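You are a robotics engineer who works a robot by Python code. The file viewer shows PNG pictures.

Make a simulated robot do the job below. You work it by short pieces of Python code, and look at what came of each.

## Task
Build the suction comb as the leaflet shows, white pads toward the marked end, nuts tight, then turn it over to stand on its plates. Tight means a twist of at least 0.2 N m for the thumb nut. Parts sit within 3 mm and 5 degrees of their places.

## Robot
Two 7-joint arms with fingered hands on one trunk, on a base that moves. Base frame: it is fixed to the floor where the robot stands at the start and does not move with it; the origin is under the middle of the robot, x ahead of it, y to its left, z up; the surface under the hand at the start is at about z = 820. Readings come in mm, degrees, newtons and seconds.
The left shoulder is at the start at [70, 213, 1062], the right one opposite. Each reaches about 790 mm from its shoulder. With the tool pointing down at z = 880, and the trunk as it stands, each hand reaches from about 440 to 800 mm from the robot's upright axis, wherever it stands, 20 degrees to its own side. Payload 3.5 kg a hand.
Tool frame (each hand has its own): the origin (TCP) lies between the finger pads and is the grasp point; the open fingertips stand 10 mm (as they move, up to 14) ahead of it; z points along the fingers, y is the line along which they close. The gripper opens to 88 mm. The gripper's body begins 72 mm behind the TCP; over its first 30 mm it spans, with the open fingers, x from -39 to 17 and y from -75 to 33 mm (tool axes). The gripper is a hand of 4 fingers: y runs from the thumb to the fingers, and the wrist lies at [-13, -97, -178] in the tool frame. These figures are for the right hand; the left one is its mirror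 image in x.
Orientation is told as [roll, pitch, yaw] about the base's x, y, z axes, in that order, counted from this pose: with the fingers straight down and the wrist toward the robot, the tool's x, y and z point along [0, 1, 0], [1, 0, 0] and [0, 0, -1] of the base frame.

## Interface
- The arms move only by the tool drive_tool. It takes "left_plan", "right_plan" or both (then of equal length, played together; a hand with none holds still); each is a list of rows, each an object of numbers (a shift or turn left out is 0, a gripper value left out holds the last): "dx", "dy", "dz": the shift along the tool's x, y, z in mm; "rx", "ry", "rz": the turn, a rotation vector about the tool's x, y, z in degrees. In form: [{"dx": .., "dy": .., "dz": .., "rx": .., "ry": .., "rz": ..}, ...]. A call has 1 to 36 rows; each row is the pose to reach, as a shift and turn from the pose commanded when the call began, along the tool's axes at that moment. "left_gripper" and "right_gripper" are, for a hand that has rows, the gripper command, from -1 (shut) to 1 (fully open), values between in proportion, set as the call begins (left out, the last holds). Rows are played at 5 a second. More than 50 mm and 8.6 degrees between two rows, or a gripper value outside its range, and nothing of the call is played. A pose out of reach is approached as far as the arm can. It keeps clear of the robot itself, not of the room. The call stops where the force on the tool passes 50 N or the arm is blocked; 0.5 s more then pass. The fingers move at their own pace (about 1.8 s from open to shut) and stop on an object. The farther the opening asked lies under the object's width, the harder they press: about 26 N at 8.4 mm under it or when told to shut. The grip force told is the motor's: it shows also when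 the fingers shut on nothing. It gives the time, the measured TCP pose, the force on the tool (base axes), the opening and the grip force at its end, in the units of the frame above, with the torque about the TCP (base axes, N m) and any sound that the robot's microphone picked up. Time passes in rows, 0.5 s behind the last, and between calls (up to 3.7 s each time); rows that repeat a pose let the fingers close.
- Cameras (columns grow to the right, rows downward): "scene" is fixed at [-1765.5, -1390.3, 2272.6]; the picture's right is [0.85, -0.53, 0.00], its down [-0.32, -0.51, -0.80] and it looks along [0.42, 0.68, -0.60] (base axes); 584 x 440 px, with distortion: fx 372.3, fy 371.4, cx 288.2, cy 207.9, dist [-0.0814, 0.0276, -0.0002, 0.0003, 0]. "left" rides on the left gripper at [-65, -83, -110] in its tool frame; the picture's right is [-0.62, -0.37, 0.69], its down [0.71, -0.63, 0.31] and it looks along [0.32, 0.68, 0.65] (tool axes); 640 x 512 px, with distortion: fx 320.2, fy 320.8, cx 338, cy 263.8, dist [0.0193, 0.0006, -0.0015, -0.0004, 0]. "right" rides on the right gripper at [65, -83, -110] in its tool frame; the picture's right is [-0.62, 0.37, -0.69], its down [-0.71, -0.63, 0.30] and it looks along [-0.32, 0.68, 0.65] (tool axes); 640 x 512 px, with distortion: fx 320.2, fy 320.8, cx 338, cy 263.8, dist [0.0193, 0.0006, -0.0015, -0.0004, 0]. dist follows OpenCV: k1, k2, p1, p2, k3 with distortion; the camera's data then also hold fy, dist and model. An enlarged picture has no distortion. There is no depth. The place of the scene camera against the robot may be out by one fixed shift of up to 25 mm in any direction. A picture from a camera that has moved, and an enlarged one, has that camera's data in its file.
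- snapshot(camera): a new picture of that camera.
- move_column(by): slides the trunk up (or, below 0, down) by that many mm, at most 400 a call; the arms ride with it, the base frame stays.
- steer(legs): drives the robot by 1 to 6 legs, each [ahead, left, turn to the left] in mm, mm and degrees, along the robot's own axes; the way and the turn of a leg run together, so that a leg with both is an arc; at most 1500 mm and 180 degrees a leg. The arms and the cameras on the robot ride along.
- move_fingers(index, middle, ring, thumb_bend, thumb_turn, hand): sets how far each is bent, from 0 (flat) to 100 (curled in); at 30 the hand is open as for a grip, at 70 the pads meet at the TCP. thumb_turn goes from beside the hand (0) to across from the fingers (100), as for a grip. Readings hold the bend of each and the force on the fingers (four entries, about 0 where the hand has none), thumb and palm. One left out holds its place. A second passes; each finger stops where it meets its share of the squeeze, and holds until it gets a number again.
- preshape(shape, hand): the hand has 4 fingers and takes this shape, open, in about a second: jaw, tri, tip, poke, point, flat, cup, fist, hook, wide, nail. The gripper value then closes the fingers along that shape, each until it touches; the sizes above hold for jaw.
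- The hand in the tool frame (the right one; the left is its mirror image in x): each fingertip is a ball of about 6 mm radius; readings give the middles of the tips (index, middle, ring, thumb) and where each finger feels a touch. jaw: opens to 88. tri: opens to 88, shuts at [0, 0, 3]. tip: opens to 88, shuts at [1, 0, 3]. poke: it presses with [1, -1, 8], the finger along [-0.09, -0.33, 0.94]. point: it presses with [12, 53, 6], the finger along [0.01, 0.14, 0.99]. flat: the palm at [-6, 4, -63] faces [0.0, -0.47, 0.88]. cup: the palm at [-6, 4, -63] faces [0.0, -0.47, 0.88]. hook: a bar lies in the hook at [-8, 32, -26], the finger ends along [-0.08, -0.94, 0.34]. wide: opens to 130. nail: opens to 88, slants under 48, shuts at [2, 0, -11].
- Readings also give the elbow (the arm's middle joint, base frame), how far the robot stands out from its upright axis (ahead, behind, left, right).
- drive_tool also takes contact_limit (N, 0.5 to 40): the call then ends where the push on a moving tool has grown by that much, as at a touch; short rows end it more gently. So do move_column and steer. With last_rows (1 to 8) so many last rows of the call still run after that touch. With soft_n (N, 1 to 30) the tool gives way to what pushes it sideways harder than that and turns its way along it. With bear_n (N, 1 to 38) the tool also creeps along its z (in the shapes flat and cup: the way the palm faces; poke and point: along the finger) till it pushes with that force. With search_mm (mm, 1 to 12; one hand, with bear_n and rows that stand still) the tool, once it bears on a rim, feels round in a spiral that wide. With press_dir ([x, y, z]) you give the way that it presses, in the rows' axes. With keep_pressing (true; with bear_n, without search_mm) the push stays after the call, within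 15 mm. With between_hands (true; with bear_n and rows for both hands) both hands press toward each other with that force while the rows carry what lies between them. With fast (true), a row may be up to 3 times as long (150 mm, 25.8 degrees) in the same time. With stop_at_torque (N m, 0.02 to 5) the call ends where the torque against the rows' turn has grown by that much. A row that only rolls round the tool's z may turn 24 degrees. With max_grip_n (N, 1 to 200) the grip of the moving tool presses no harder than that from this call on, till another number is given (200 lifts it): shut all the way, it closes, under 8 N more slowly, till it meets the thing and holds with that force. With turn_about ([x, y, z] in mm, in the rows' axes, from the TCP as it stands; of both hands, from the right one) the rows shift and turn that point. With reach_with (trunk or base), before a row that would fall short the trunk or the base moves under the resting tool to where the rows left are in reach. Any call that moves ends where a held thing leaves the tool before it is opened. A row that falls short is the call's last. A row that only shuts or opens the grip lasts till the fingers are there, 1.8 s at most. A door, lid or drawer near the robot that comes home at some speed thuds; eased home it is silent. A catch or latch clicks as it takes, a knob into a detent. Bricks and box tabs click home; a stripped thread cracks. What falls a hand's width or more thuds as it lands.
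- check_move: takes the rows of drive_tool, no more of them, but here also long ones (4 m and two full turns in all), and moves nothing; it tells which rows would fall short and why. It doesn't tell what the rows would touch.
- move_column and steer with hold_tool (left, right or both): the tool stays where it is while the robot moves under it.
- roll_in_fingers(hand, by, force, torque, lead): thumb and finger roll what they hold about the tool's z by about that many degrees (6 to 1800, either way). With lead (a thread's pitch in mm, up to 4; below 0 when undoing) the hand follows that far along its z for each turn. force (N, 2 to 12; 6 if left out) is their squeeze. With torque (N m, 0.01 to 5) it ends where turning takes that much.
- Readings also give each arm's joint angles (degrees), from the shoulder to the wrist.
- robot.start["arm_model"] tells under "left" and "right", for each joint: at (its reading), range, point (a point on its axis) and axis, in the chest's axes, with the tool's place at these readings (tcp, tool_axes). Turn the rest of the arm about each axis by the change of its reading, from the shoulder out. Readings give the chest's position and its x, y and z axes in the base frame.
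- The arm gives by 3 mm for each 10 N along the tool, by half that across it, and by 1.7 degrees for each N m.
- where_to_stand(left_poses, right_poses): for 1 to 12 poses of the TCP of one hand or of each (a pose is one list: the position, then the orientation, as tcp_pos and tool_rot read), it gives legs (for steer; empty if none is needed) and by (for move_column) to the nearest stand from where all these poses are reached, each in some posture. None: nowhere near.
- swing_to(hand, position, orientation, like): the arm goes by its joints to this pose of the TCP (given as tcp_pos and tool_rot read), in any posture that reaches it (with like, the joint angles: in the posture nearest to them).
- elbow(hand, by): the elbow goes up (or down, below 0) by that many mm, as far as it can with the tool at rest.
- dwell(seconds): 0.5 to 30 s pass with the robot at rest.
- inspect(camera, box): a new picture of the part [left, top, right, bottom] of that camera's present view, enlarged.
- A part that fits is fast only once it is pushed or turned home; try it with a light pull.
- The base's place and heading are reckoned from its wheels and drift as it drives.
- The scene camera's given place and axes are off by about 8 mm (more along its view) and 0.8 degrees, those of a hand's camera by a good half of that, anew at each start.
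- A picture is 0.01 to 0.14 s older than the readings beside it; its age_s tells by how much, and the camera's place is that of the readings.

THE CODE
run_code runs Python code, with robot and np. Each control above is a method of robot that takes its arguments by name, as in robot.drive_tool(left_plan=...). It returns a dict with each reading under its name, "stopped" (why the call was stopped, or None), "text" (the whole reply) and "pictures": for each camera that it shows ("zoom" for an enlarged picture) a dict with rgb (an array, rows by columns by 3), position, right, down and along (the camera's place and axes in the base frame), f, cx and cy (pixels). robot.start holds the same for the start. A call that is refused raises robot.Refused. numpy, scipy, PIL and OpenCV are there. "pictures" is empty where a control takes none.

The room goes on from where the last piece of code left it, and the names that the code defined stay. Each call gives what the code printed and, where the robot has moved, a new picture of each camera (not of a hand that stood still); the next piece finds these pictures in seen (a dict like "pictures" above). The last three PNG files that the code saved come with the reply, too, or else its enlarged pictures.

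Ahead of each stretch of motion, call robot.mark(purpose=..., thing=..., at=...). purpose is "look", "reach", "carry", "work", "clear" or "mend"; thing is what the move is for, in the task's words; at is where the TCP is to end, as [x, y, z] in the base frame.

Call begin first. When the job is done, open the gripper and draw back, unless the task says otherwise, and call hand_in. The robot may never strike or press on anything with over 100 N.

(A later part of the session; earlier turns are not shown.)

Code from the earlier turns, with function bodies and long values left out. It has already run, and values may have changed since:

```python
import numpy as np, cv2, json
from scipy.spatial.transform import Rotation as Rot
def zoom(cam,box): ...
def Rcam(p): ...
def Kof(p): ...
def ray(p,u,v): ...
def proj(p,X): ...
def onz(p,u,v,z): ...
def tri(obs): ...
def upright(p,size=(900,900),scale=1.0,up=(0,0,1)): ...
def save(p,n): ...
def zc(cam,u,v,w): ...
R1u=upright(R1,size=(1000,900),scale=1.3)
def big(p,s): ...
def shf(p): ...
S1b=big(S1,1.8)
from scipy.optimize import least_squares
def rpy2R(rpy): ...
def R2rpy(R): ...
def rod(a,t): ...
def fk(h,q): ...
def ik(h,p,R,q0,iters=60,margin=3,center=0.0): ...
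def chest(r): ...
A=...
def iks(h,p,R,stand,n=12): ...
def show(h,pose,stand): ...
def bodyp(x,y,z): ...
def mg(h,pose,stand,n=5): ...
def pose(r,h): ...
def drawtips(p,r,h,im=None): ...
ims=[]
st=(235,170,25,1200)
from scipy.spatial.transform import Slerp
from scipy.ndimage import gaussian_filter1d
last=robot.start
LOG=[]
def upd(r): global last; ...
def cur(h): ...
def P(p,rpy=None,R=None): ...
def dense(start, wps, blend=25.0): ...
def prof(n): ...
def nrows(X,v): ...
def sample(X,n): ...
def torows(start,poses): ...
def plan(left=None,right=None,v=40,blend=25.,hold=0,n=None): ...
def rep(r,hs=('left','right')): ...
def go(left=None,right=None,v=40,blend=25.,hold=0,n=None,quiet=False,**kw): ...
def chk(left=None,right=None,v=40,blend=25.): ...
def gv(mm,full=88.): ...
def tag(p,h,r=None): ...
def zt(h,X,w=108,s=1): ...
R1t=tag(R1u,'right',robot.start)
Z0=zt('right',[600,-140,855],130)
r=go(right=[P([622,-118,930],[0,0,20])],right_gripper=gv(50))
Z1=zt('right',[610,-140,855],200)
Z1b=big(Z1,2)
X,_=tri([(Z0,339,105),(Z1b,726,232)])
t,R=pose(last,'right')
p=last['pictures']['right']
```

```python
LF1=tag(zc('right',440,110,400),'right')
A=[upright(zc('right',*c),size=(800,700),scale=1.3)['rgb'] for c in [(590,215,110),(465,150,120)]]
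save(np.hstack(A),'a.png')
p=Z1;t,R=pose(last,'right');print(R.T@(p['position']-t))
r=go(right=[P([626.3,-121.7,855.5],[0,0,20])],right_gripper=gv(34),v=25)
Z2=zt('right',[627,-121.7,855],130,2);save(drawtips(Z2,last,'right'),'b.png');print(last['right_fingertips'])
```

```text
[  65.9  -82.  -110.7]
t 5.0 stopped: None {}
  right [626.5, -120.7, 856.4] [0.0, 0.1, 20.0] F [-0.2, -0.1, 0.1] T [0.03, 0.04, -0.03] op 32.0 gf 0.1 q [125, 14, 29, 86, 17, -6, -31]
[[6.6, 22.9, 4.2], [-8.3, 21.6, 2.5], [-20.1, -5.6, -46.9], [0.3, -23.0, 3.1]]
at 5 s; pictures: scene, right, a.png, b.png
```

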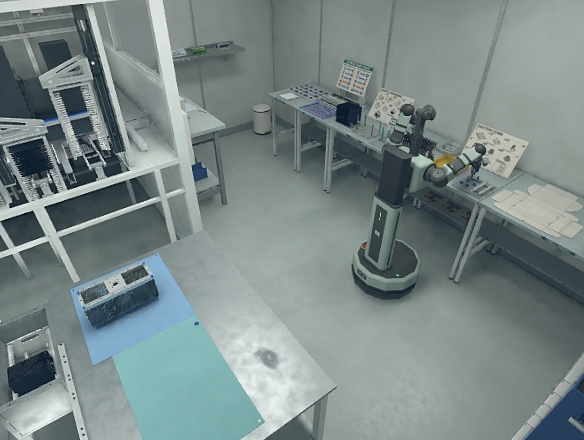

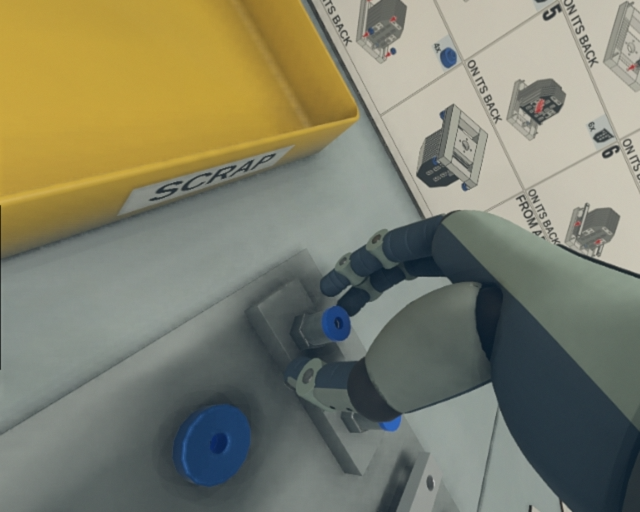

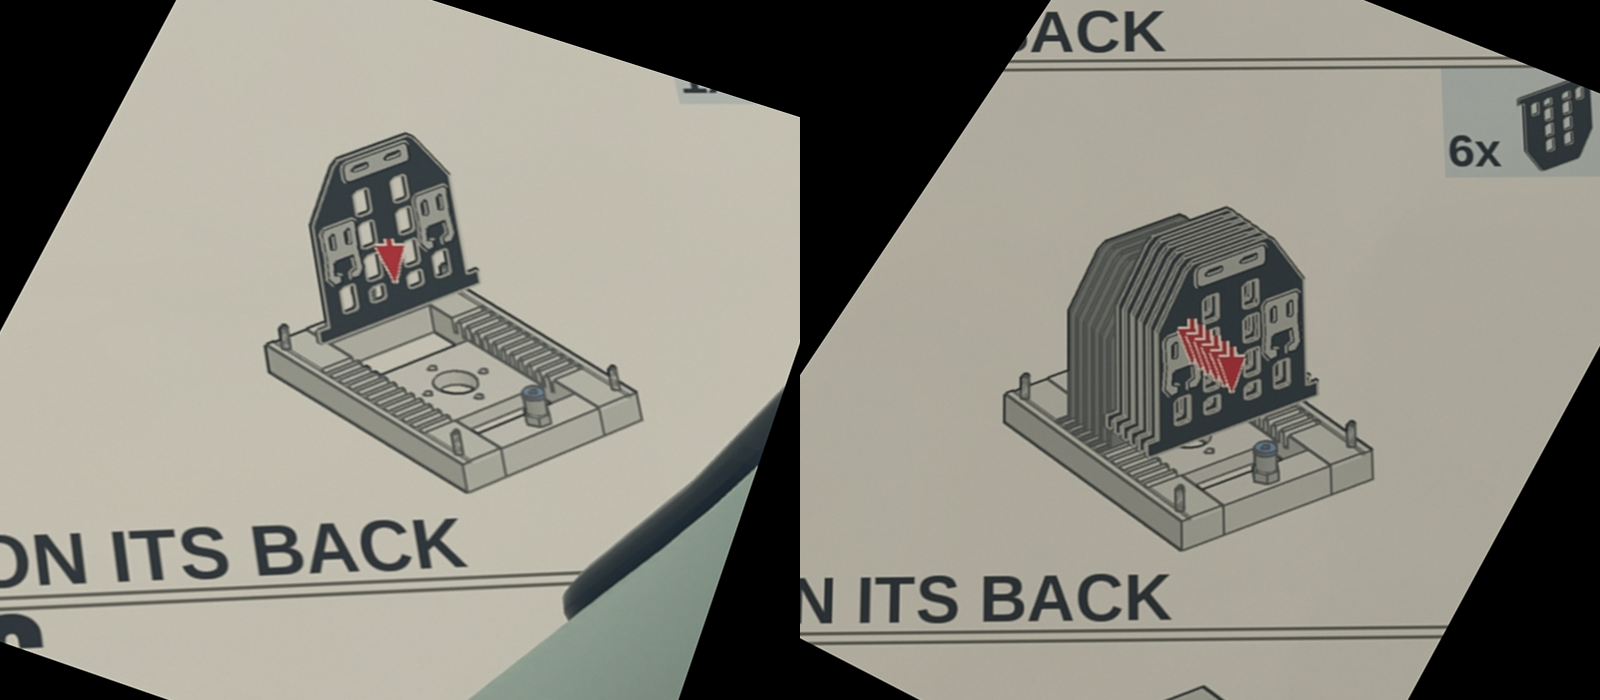

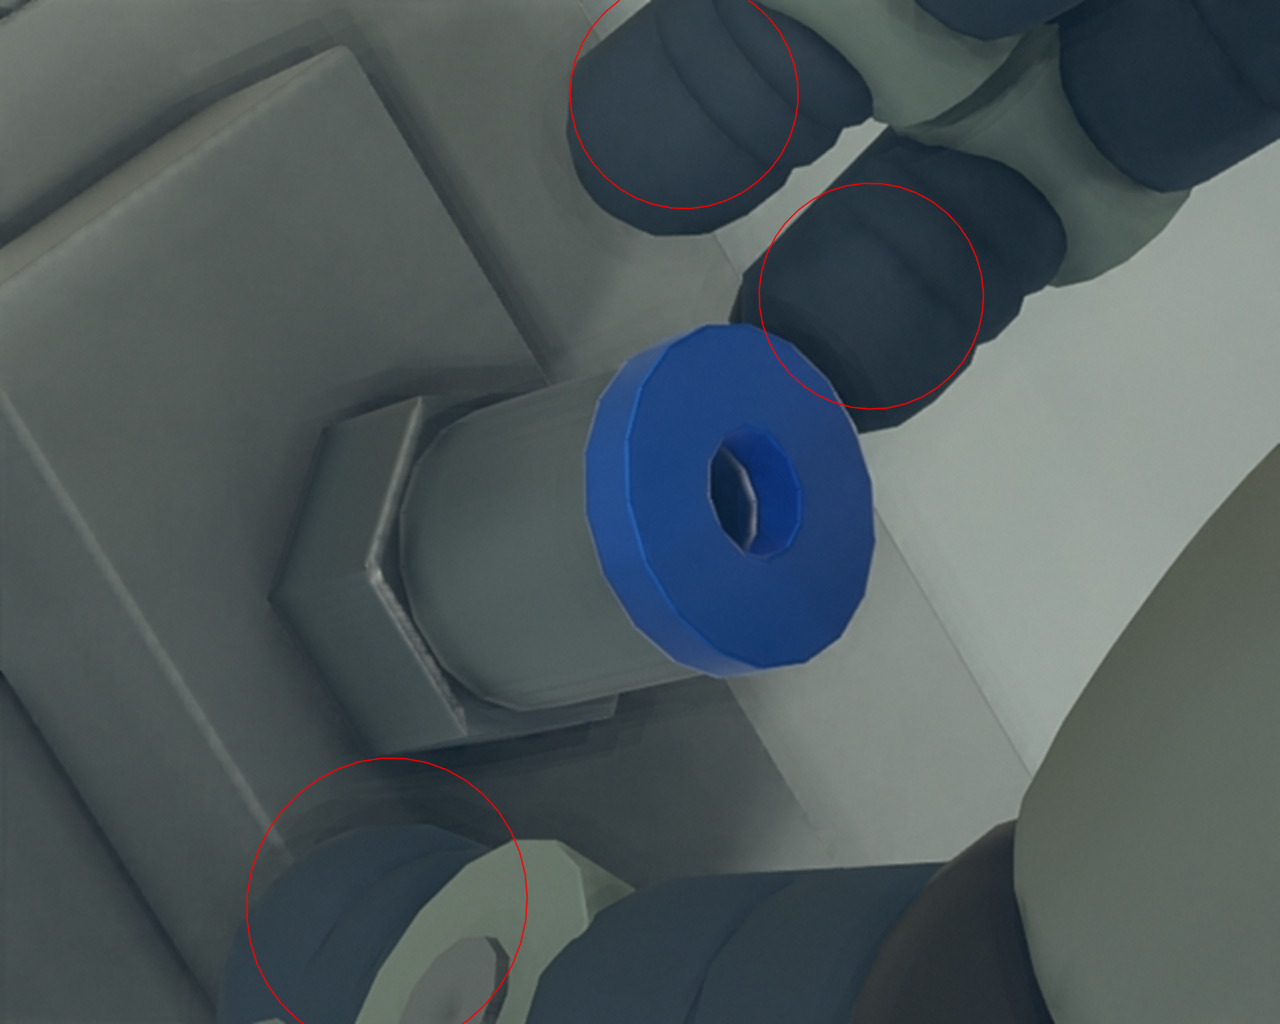

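```python
print(tri([(Z0,339,105),(Z1b,726,232),(Z2,753,493)]),tri([(Z1b,726,232),(Z2,753,493)]))
CT={'left':[],'right':[]}
def camlog(h,p=None):
    p=p or robot.snapshot(camera=h)['pictures'][h];t,R=pose(last,h);CT[h].append((R.T@(p['position']-t),R.T@Rcam(p)));return p
camlog('right');print(CT['right'][-1][0],np.round(CT['right'][-1][1],4).tolist())
LF2=tag(zc('right',480,110,320),'right')
save(upright(zc('right',590,225,110),size=(900,800),scale=1.5),'a.png')
def still(h,n=1): return {h+'_plan':[dict(dx=0,dy=0,dz=0)]*n}
r=upd(robot.drive_tool(**still('right'),right_gripper=-1,max_grip_n=20));rep(r,['right']);print(r['right_fingertips'],r['right_finger forces'])
robot.mark(purpose='carry',thing='first fitting',at=[950,273,870])
t,R=cur('right')
r=go(right=[(t+[0,0,25],R)],v=10);print(r['right_fingertips'],r['right_finger forces'])
Z3=zt('right',cur('right')[0]-[0,0,8],130,2);save(Z3,'b.png')
```

```text
(array([ 627., -122.,  862.]), [0.5386121616906225, 0.3519575678425913, 0.40586423667699223]) (array([ 627.6, -122.3,  861.5]), [0.24973330151609113, 0.2497333015161487])
[  65.2  -83.6 -109.4] [[-0.6201, -0.7145, -0.3238], [0.3666, -0.629, 0.6857], [-0.6935, 0.3065, 0.652]]
t 6.5 stopped: None {}
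  right [626.7, -121.2, 855.9] [0.0, 0.1, 20.0] F [0.0, 0.1, 0.8] T [0.0, -0.02, -0.02] op 7.0 gf 14.3 q [125, 14, 29, 86, 17, -6, -31]
[[8.2, 7.7, 3.1], [-7.3, 9.7, 3.3], [-20.9, -6.4, -49.2], [-1.0, -9.5, 2.2]] [7.2, 8.3, 0.0, 0.0, 13.6, 0.0]
t 8.0 stopped: None {}
  right [624.6, -121.2, 880.6] [0.0, 0.1, 20.0] F [-0.1, -0.6, -1.2] T [0.0, 0.01, -0.01] op 7.1 gf 20.2 q [128, 15, 31, 86, 20, -8, -32]
[[7.2, 7.1, 2.8], [-7.9, 10.9, 3.4], [-20.9, -3.7, -54.7], [-0.3, -8.8, 2.1]] [11.2, 14.0, 0.0, 0.0, 15.5, 0.1]
at 8 s; pictures: scene, right, a.png, b.png
```

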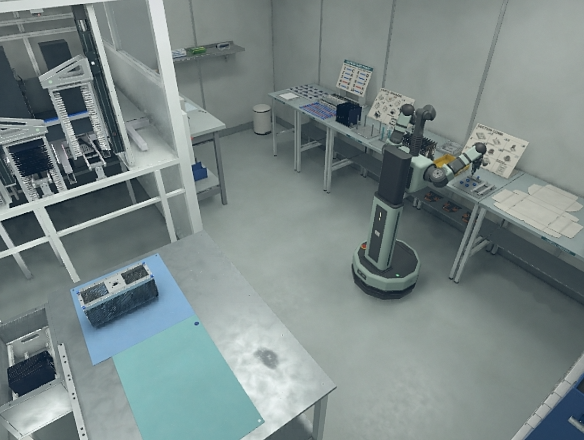

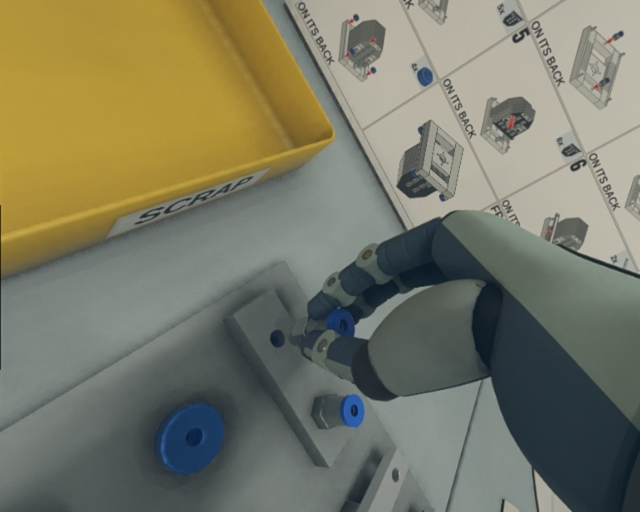

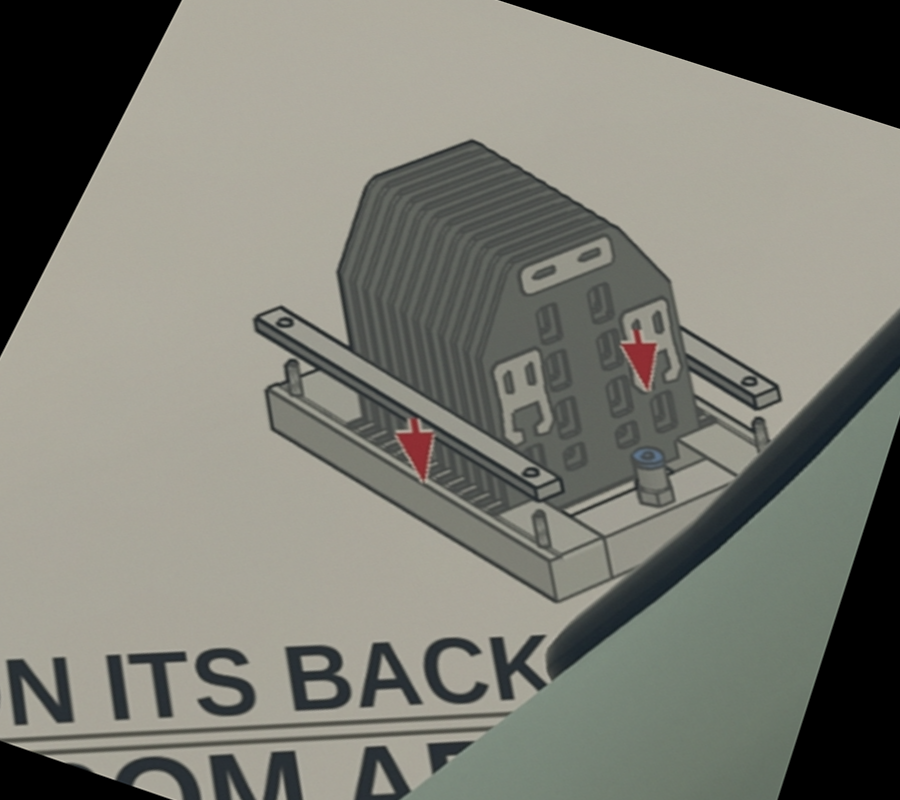

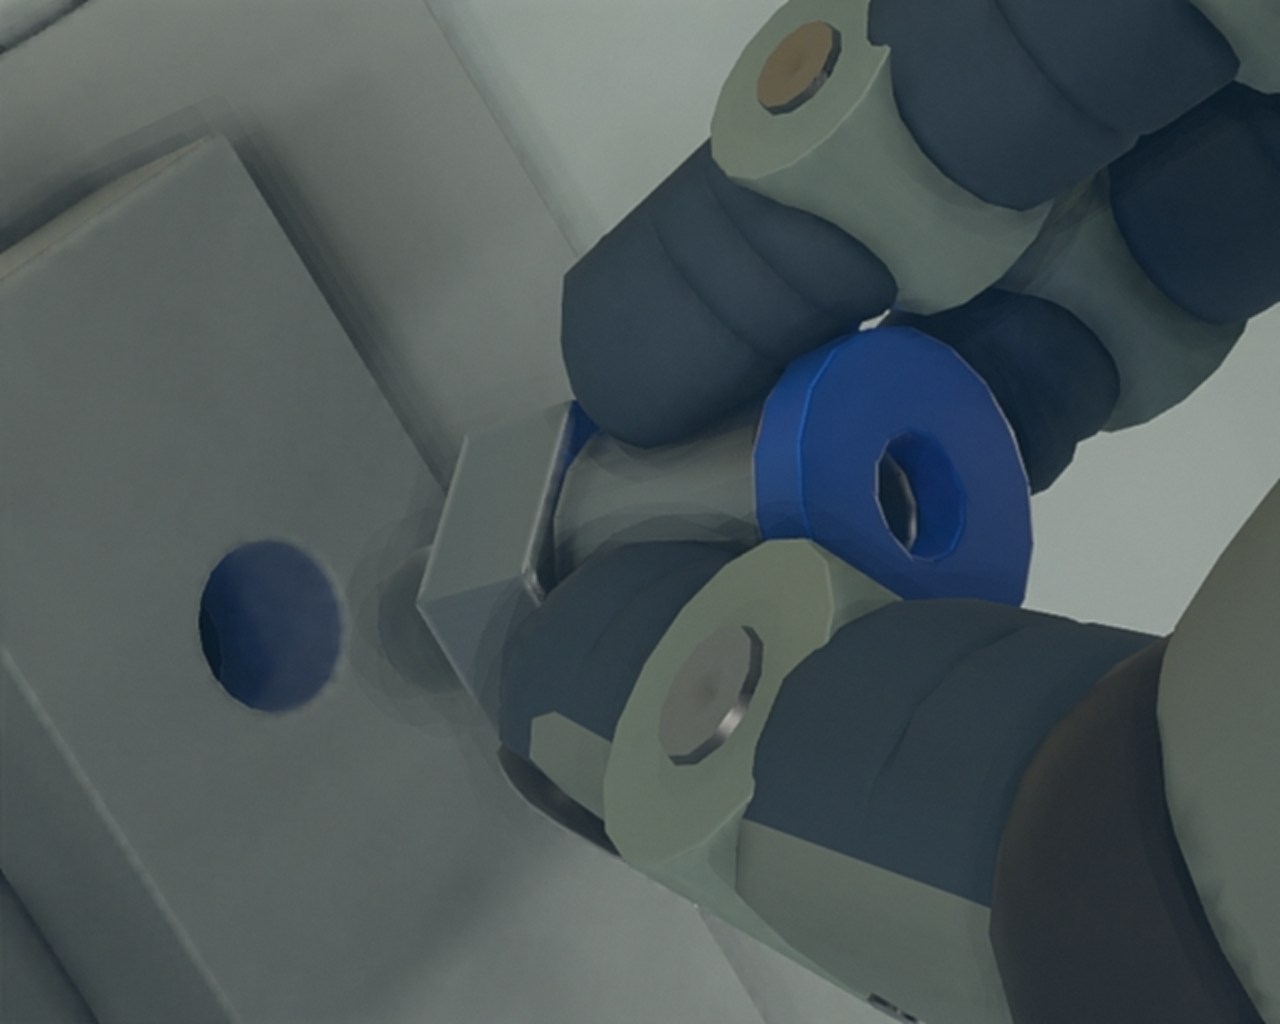

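```python
for z in (R1t,Z1,Z2,LF2,Z3):
    print(z['position']-z['tR']@np.array([65,-83,-110.]),z['tp'])
for l in LOG:
    c,Rc=chest(l);t,R,_,_=fk('right',l['right_joint angles']);print('fk',c+Rc@t,l['right_tcp_pos'],l['left_tcp_pos'],c)
top=np.array([627.3,-122.1,861.8]);hexc=onz(Z2,270,598,836.6);print(hexc,np.linalg.norm(hexc[:2]-top[:2]))
d=Z3['position']-Z2['position'];print(d)
print('pred top',proj(Z3,top+d),'hex',proj(Z3,hexc+d))
print('top shift',onz(Z3,920,495,top[2]+d[2])-top-d,'hex shift',onz(Z3,420,603,hexc[2]+d[2])-hexc-d)
print('hole',onz(Z3,271,626,836.6),np.linalg.norm(onz(Z3,268,541,836.6)-onz(Z3,275,712,836.6)))
```

```text
[ 561.5  -40.2 1084.3] [ 559.9  -41.1 1085.2]
[ 624.  -117.3  930.5] [ 623.4 -118.5  929.8]
[ 625.8 -120.8  855.8] [ 626.5 -120.7  856.4]
[ 625.8 -120.8  855.8] [ 626.5 -120.7  856.4]
[ 624.3 -120.7  880.8] [ 624.6 -121.2  880.6]
fk [ 557.9  -41.3 1087. ] [559.7, -40.6, 1085.5] [452.3, 334.6, 1055.4] [   3.5    0.7 1061.7]
fk [ 622.  -119.4  931.6] [623.4, -118.5, 929.8] [452.3, 334.1, 1055.5] [   3.8    0.2 1061.7]
fk [ 623.9 -121.3  857.8] [626.5, -120.7, 856.4] [452.3, 334.0, 1055.5] [   4.     0.1 1061.7]
fk [ 622.6 -121.9  857.1] [626.7, -121.2, 855.9] [452.5, 334.0, 1055.4] [   2.5    0.4 1061.2]
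fk [ 620.9 -121.5  881.9] [624.6, -121.2, 880.6] [452.3, 334.0, 1055.3] [   2.4    0.4 1060.9]
[ 618.9 -118.4  836.6] 9.150247661690004
[-1.5  0.1 25. ]
pred top [865.1 457.9] hex [385.9 569.7]
top shift [ 2.1 -3.1  0. ] hex shift [ 0.8 -2.4  0. ]
hole [ 626.6 -122.8  836.6] 9.630739709833492
at 8 s; pictures: none, as the robot has not moved
```

```python
r_=ray(S1b,477,169); d=np.array([627.3,-122,862])-S1b['position']; sh=d-r_*(d@r_); print('shift',sh)
Sw=shf(big(zc('scene',400,215,170),2));save(Sw,'a.png')
Sw2=shf(big(zc('scene',350,190,90),2));save(Sw2,'b.png')
```

```text
shift [ 1.6 11.6 12.9]
at 8 s; pictures: a.png, b.png
```

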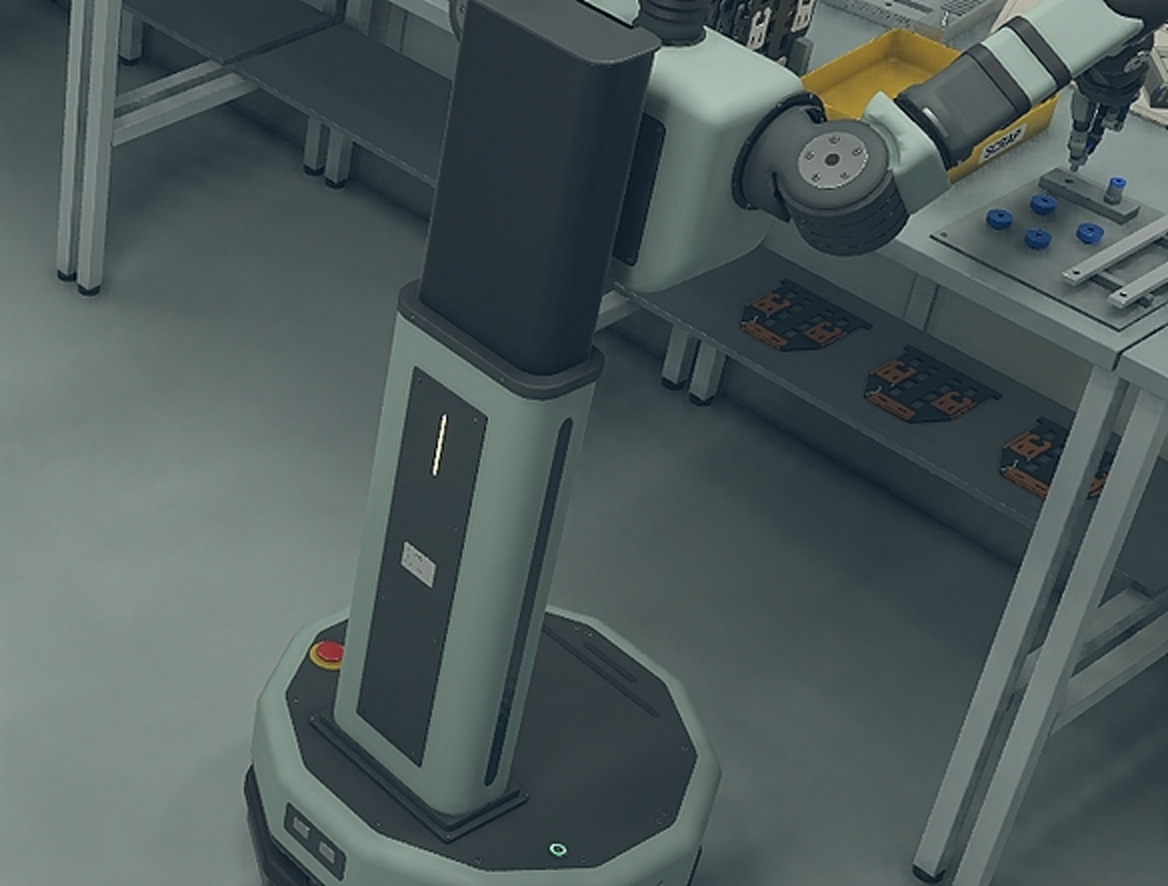

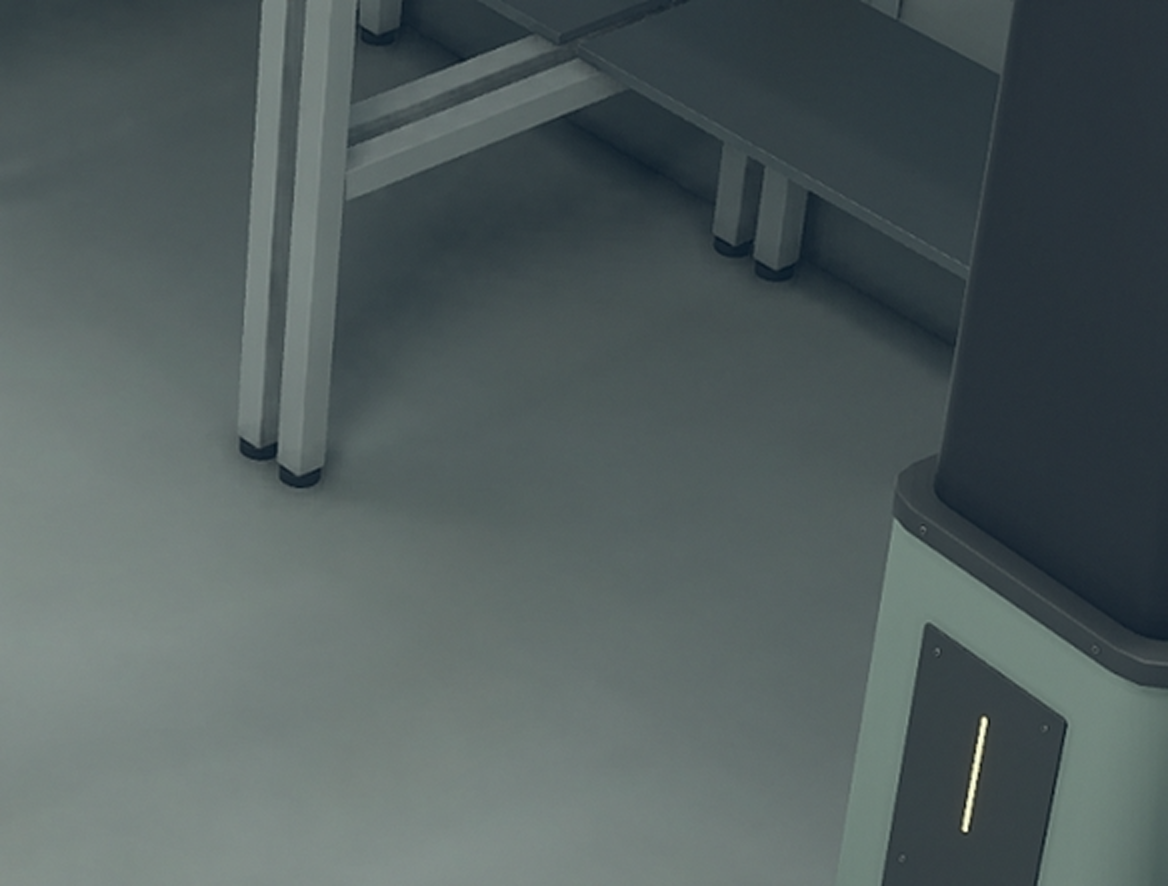

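```python
for k,uv,z in [('frontR',(928,876),0),('farL',(701,400),0),('farL2',(674,384),0),('frontLL',(90,290),0),('farLL',(335,183),0),('tabcorner',(1115,362),820),('edge',(885,240),820)]:
    print(k,onz(Sw,*uv,z))
def bodyp(x,y,z): 
    a=np.radians(9);return [875+x*np.cos(a)-y*np.sin(a),262+x*np.sin(a)+y*np.cos(a),z]
Lp=[[540,221,965,0,0,-85],[540,221,1080,0,0,-85],[517,460,965,0,0,-85],[517,460,1080,0,0,-85],bodyp(-87,30,850)+[0,0,9]]
Rp=[bodyp(42,0,980)+[0,0,9],bodyp(-42,0,1030)+[0,0,9],bodyp(90,0,865)+[0,0,20],[631,-170,855,0,0,50],[503,-128,835,0,0,60],[570,-288,840,0,0,95],bodyp(90,70,855)+[0,0,-21],bodyp(90,-70,855)+[0,0,54],bodyp(-87,70,855)+[0,0,9],bodyp(-87,-70,855)+[0,0,30],bodyp(0,-70,855)+[0,0,99]]
for st in [(230,130,25,1160),(210,150,30,1160),(240,125,20,1160),(220,140,25,1160),(190,160,30,1160)]:
    print(st,[mg('left',p,st) for p in Lp],[mg('right',p,st) for p in Rp])
```

```text
frontR [ 477.  -323.7    0. ]
farL [983.3 498.8   0. ]
farL2 [979.5 549.5   0. ]
frontLL [ 367.9 1230.5    0. ]
farLL [ 925.  1270.7    0. ]
tabcorner [ 398.4 -348.8  820. ]
edge [384.7 -78.6 820. ]
(230, 130, 25, 1160) [26, 27, 30, 24, 19] [31, 33, 24, 17, 3, 28, -1, 29, 21, 37, 43]
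(210, 150, 30, 1160) [32, 22, 28, 27, 3] [36, 33, 34, 21, 10, 33, -1, 31, 29, 35, 44]
(240, 125, 20, 1160) [18, 21, 28, 21, 19] [20, 26, 12, 17, -1, 27, -1, 9, 20, 41, 38]
(220, 140, 25, 1160) [28, 31, 32, 17, 10] [28, 34, 24, 23, 5, 27, -1, 18, 23, 38, 38]
(190, 160, 30, 1160) [27, 31, 27, 24, -1] [37, 34, 30, 16, 13, 34, -1, -1, 33, 39, 30]
at 8 s; pictures: none, as the robot has not moved
```

```python
r=upd(robot.move_column(by=100));rep(r)
r=upd(robot.steer(legs=[[261,99,28]]));rep(r);print(r['robot x, y, heading'],r['chest position'],r['chest axes'])
```

```text
t 9.8 stopped: None {}
  left [452.5, 333.6, 1153.3] [-0.2, 0.2, 0.0] F [0.6, 0.2, 0.9] T [0.0, 0.0, -0.02] op 87.7 gf 0.2 q [170, -8, -42, 116, -37, -23, -10]
  right [625.4, -122.9, 979.9] [0.0, 0.1, 20.0] F [-0.1, 0.2, -0.6] T [-0.02, 0.01, 0.0] op 4.8 gf 13.7 q [128, 15, 30, 86, 20, -8, -32]
t 12.6 stopped: None {}
  left [467.8, 666.2, 1155.4] [-0.1, 0.0, 27.9] F [0.4, 0.4, 0.7] T [-0.01, 0.0, 0.04] op 87.7 gf 0.2 q [170, -8, -42, 116, -37, -23, -10]
  right [832.3, 344.2, 981.2] [0.1, -0.1, 47.7] F [0.0, -0.7, -0.4] T [0.03, -0.03, -0.01] op 4.4 gf 13.6 q [128, 15, 31, 86, 20, -8, -32]
[225.7, 161.0, 28.0] [224.7, 162.4, 1161.3] [[0.885, 0.4657, -0.003], [-0.4657, 0.885, -0.0002], [0.0025, 0.0015, 1.0]]
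at 13 s; pictures: scene, right, left
```

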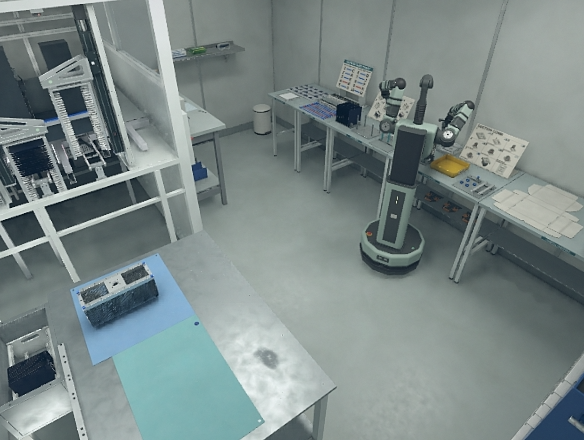

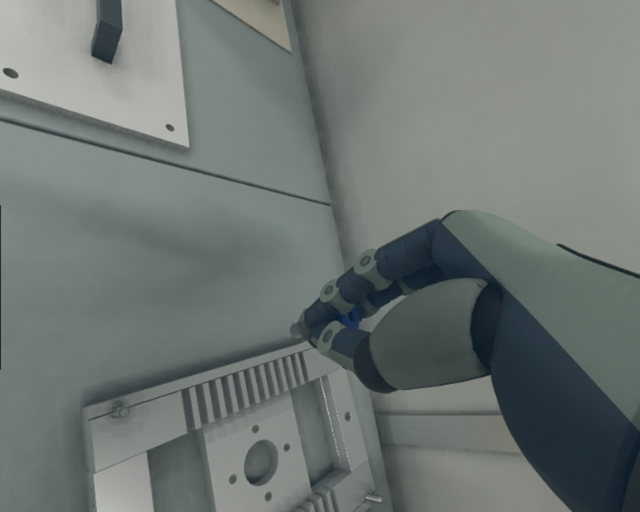

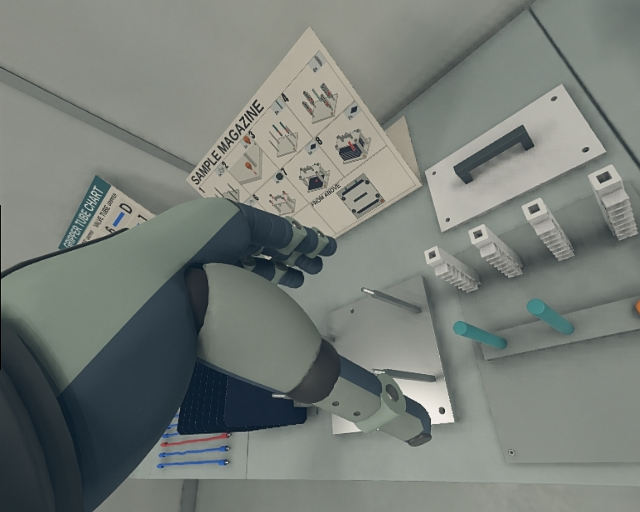

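```python
print(last['right_fingertips'],last['right_finger forces'],last['right_bend'])
camlog('right');camlog('left')
Z4=zt('right',cur('right')[0]-[0,0,8],130,2);save(drawtips(Z4,last,'right'),'a.png')
B1=tag(big(zc('right',270,420,260),2),'right');save(B1,'b.png')
t,R=cur('right');u=proj(robot.snapshot(camera='scene')['pictures']['scene'],t-sh)
Sc=shf(big(zc('scene',*u,30),1.5));save(Sc,'c.png')
```

```text
[[7.1, 1.1, 1.8], [-9.8, 15.5, 5.3], [-20.9, -3.7, -54.7], [0.6, -2.4, 0.7]] [16.2, 15.8, 0.0, 0.0, 8.3, 0.0] [72.0, 60.0, 100.0, 69.0, 100.0]
at 13 s; pictures: a.png, b.png, c.png
```

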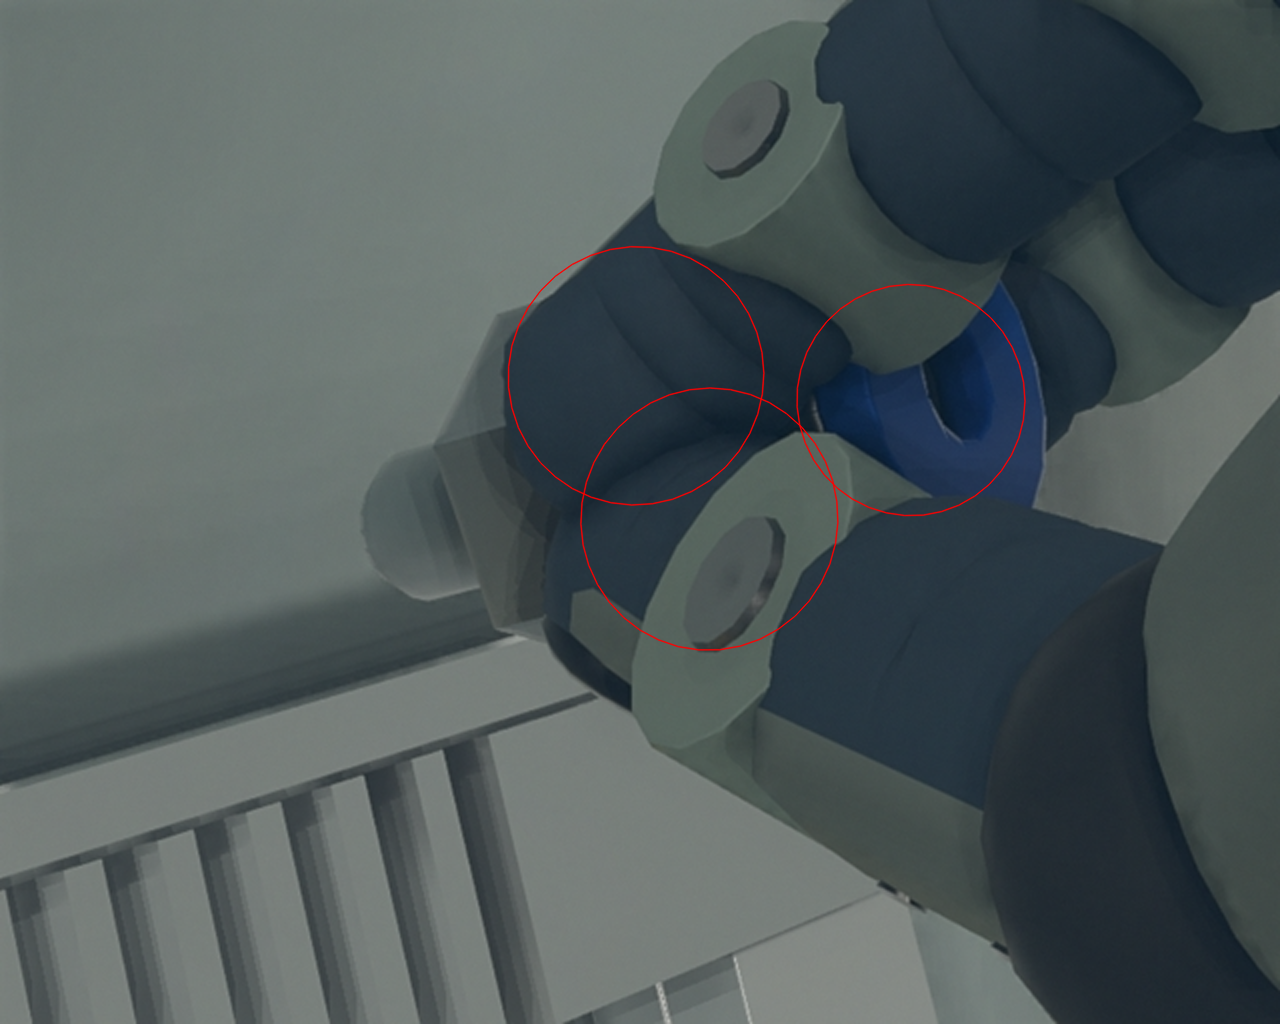

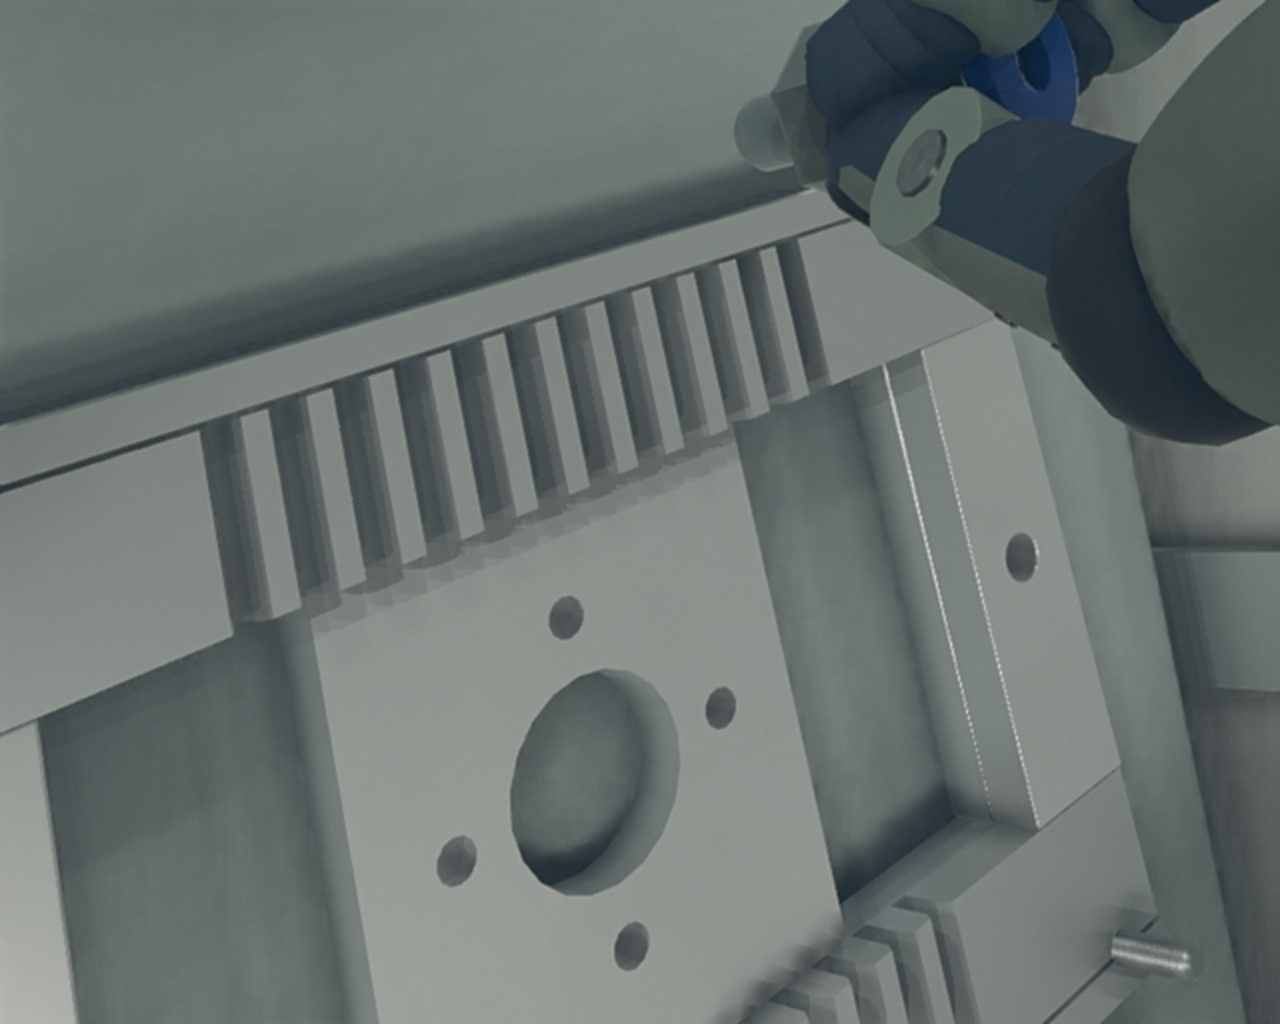

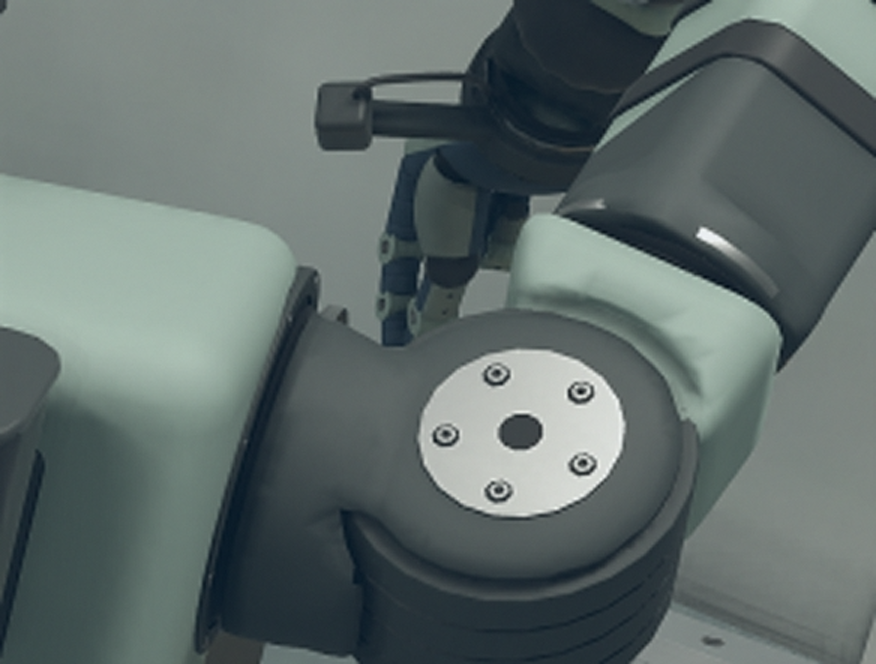

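```python
def toolcam(p):
    q=dict(p);h=p['h'];q['position']=CAM0[h][0];q['right'],q['down'],q['along']=CAM0[h][1].T;return q
CAM0={}
for h,sg in(('right',1),('left',-1)):
    Rs=[c[1] for c in CT[h]];CAM0[h]=(np.array([65.*sg,-83,-110]),Rot.from_matrix(Rs).mean().as_matrix())
# hex dims from Z2
for uv in [(270,598),(327,428),(370,750)]:
    X=onz(Z2,*uv,836.6);print(X[:2]-top[:2],np.linalg.norm(X[:2]-top[:2]))
for z in(843,843.6,844.6): print(z,[round(np.linalg.norm(onz(Z2,*uv,z)[:2]-top[:2]),1) for uv in[(372,575),(422,398),(464,732),(612,715)]])
def frame_from(w): return Rot.from_rotvec(w).as_matrix()
def circ(c,R,r,z,n=200): 
    s=np.linspace(0,2*np.pi,n);return c+np.c_[r*np.cos(s),r*np.sin(s),np.full(n,z)]@R.T
def dcurve(uv,pts):
    out=[]
    for p in pts:
        d=uv-p;i=np.argmin((d**2).sum(1));j=min(i+1,len(uv)-1);k=max(i-1,0);t=uv[j]-uv[k];t=t/np.linalg.norm(t);out.append(d[i,0]*t[1]-d[i,1]*t[0])
    return np.array(out)
def fitres(x,q,ob):
    c=x[:3];R=frame_from(x[3:6]);e=[]   # origin hex bottom, z toward stub
    hexp=lambda k,z:c+R@np.array([9.25*np.cos(k*np.pi/3),9.25*np.sin(k*np.pi/3),z])
    for k,z,uv in ob['hex']: e+=list(proj(q,hexp(k,z))-uv)
    e+=list(dcurve(proj(q,circ(c,R,8,-25.2)),ob['ring']))
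    e+=list(dcurve(proj(q,circ(c,R,8,-22.2)),ob['ring2']))
    e+=list(dcurve(proj(q,circ(c,R,3,-25.2)),ob['bore']))
    return np.array(e)
def drawfit(q,x,L=10):
    im=q['rgb'].copy();c=x[:3];R=frame_from(x[3:6])
    for r_,z,n in[(8,-25.2,60),(8,-22.2,60),(3,-25.2,60),(9.25,0,7),(9.25,-7,7),(4,L-1.5,40),(2.5,L,40)]:
        cv2.polylines(im,[np.int32(proj(q,circ(c,R,r_,z,n))*8)],True,(255,60,0),1,cv2.LINE_AA,3)
    return im
q3=toolcam(Z3);q4=toolcam(Z4)
ob3=dict(hex=[(0,0,(420,603)),(1,0,(467,437)),(0,-7,(527,578)),(1,-7,(573,403))],ring=[(803,440),(803,520),(825,365),(905,327),(985,375),(1025,470),(1028,560)],ring2=[(757,440),(760,530),(775,385)],bore=[(876,480),(910,430),(964,500),(930,561)])
ob4=dict(hex=[(0,0,(433,445)),(1,0,(498,315)),(-1,0,(497,627))],ring=[(1003,283),(1030,350),(1045,440),(1036,503),(863,372),(878,430)],ring2=[(816,400),(823,428)],bore=[(922,370),(935,418),(965,442),(995,400),(985,348)])
ims=[]
for q,ob in((q3,ob3),(q4,ob4)):
    s=least_squares(fitres,[-3,1,19,0,0,-0.8],args=(q,ob));R=frame_from(s.x[3:6]);print(s.x[:3],np.round(R[:,2],3).tolist(),np.degrees(np.arccos(R[2,2])),np.abs(s.fun).max(),np.std(s.fun));ims.append(drawfit(q,s.x))
save(ims[0],'a.png');save(ims[1],'b.png');xfit=s.x
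```

```text
[-8.4  3.7] 9.150247661690004
[-0.3  9. ] 8.979843734112139
[-7.4 -5.7] 9.319492991325113
843 [np.float64(7.7), np.float64(8.7), np.float64(9.0), np.float64(10.8)]
843.6 [np.float64(8.2), np.float64(8.8), np.float64(9.2), np.float64(10.5)]
844.6 [np.float64(9.0), np.float64(9.0), np.float64(9.7), np.float64(10.0)]
[-4.   0.6 18.4] [0.03, -0.03, 0.999] 2.4053720432226227 9.663573577933448 3.766742249634223
[-2.1  4.  17.1] [0.128, -0.142, 0.982] 11.013686856422488 5.8326637179130145 2.3596276730609644
at 13 s; pictures: a.png, b.png
```

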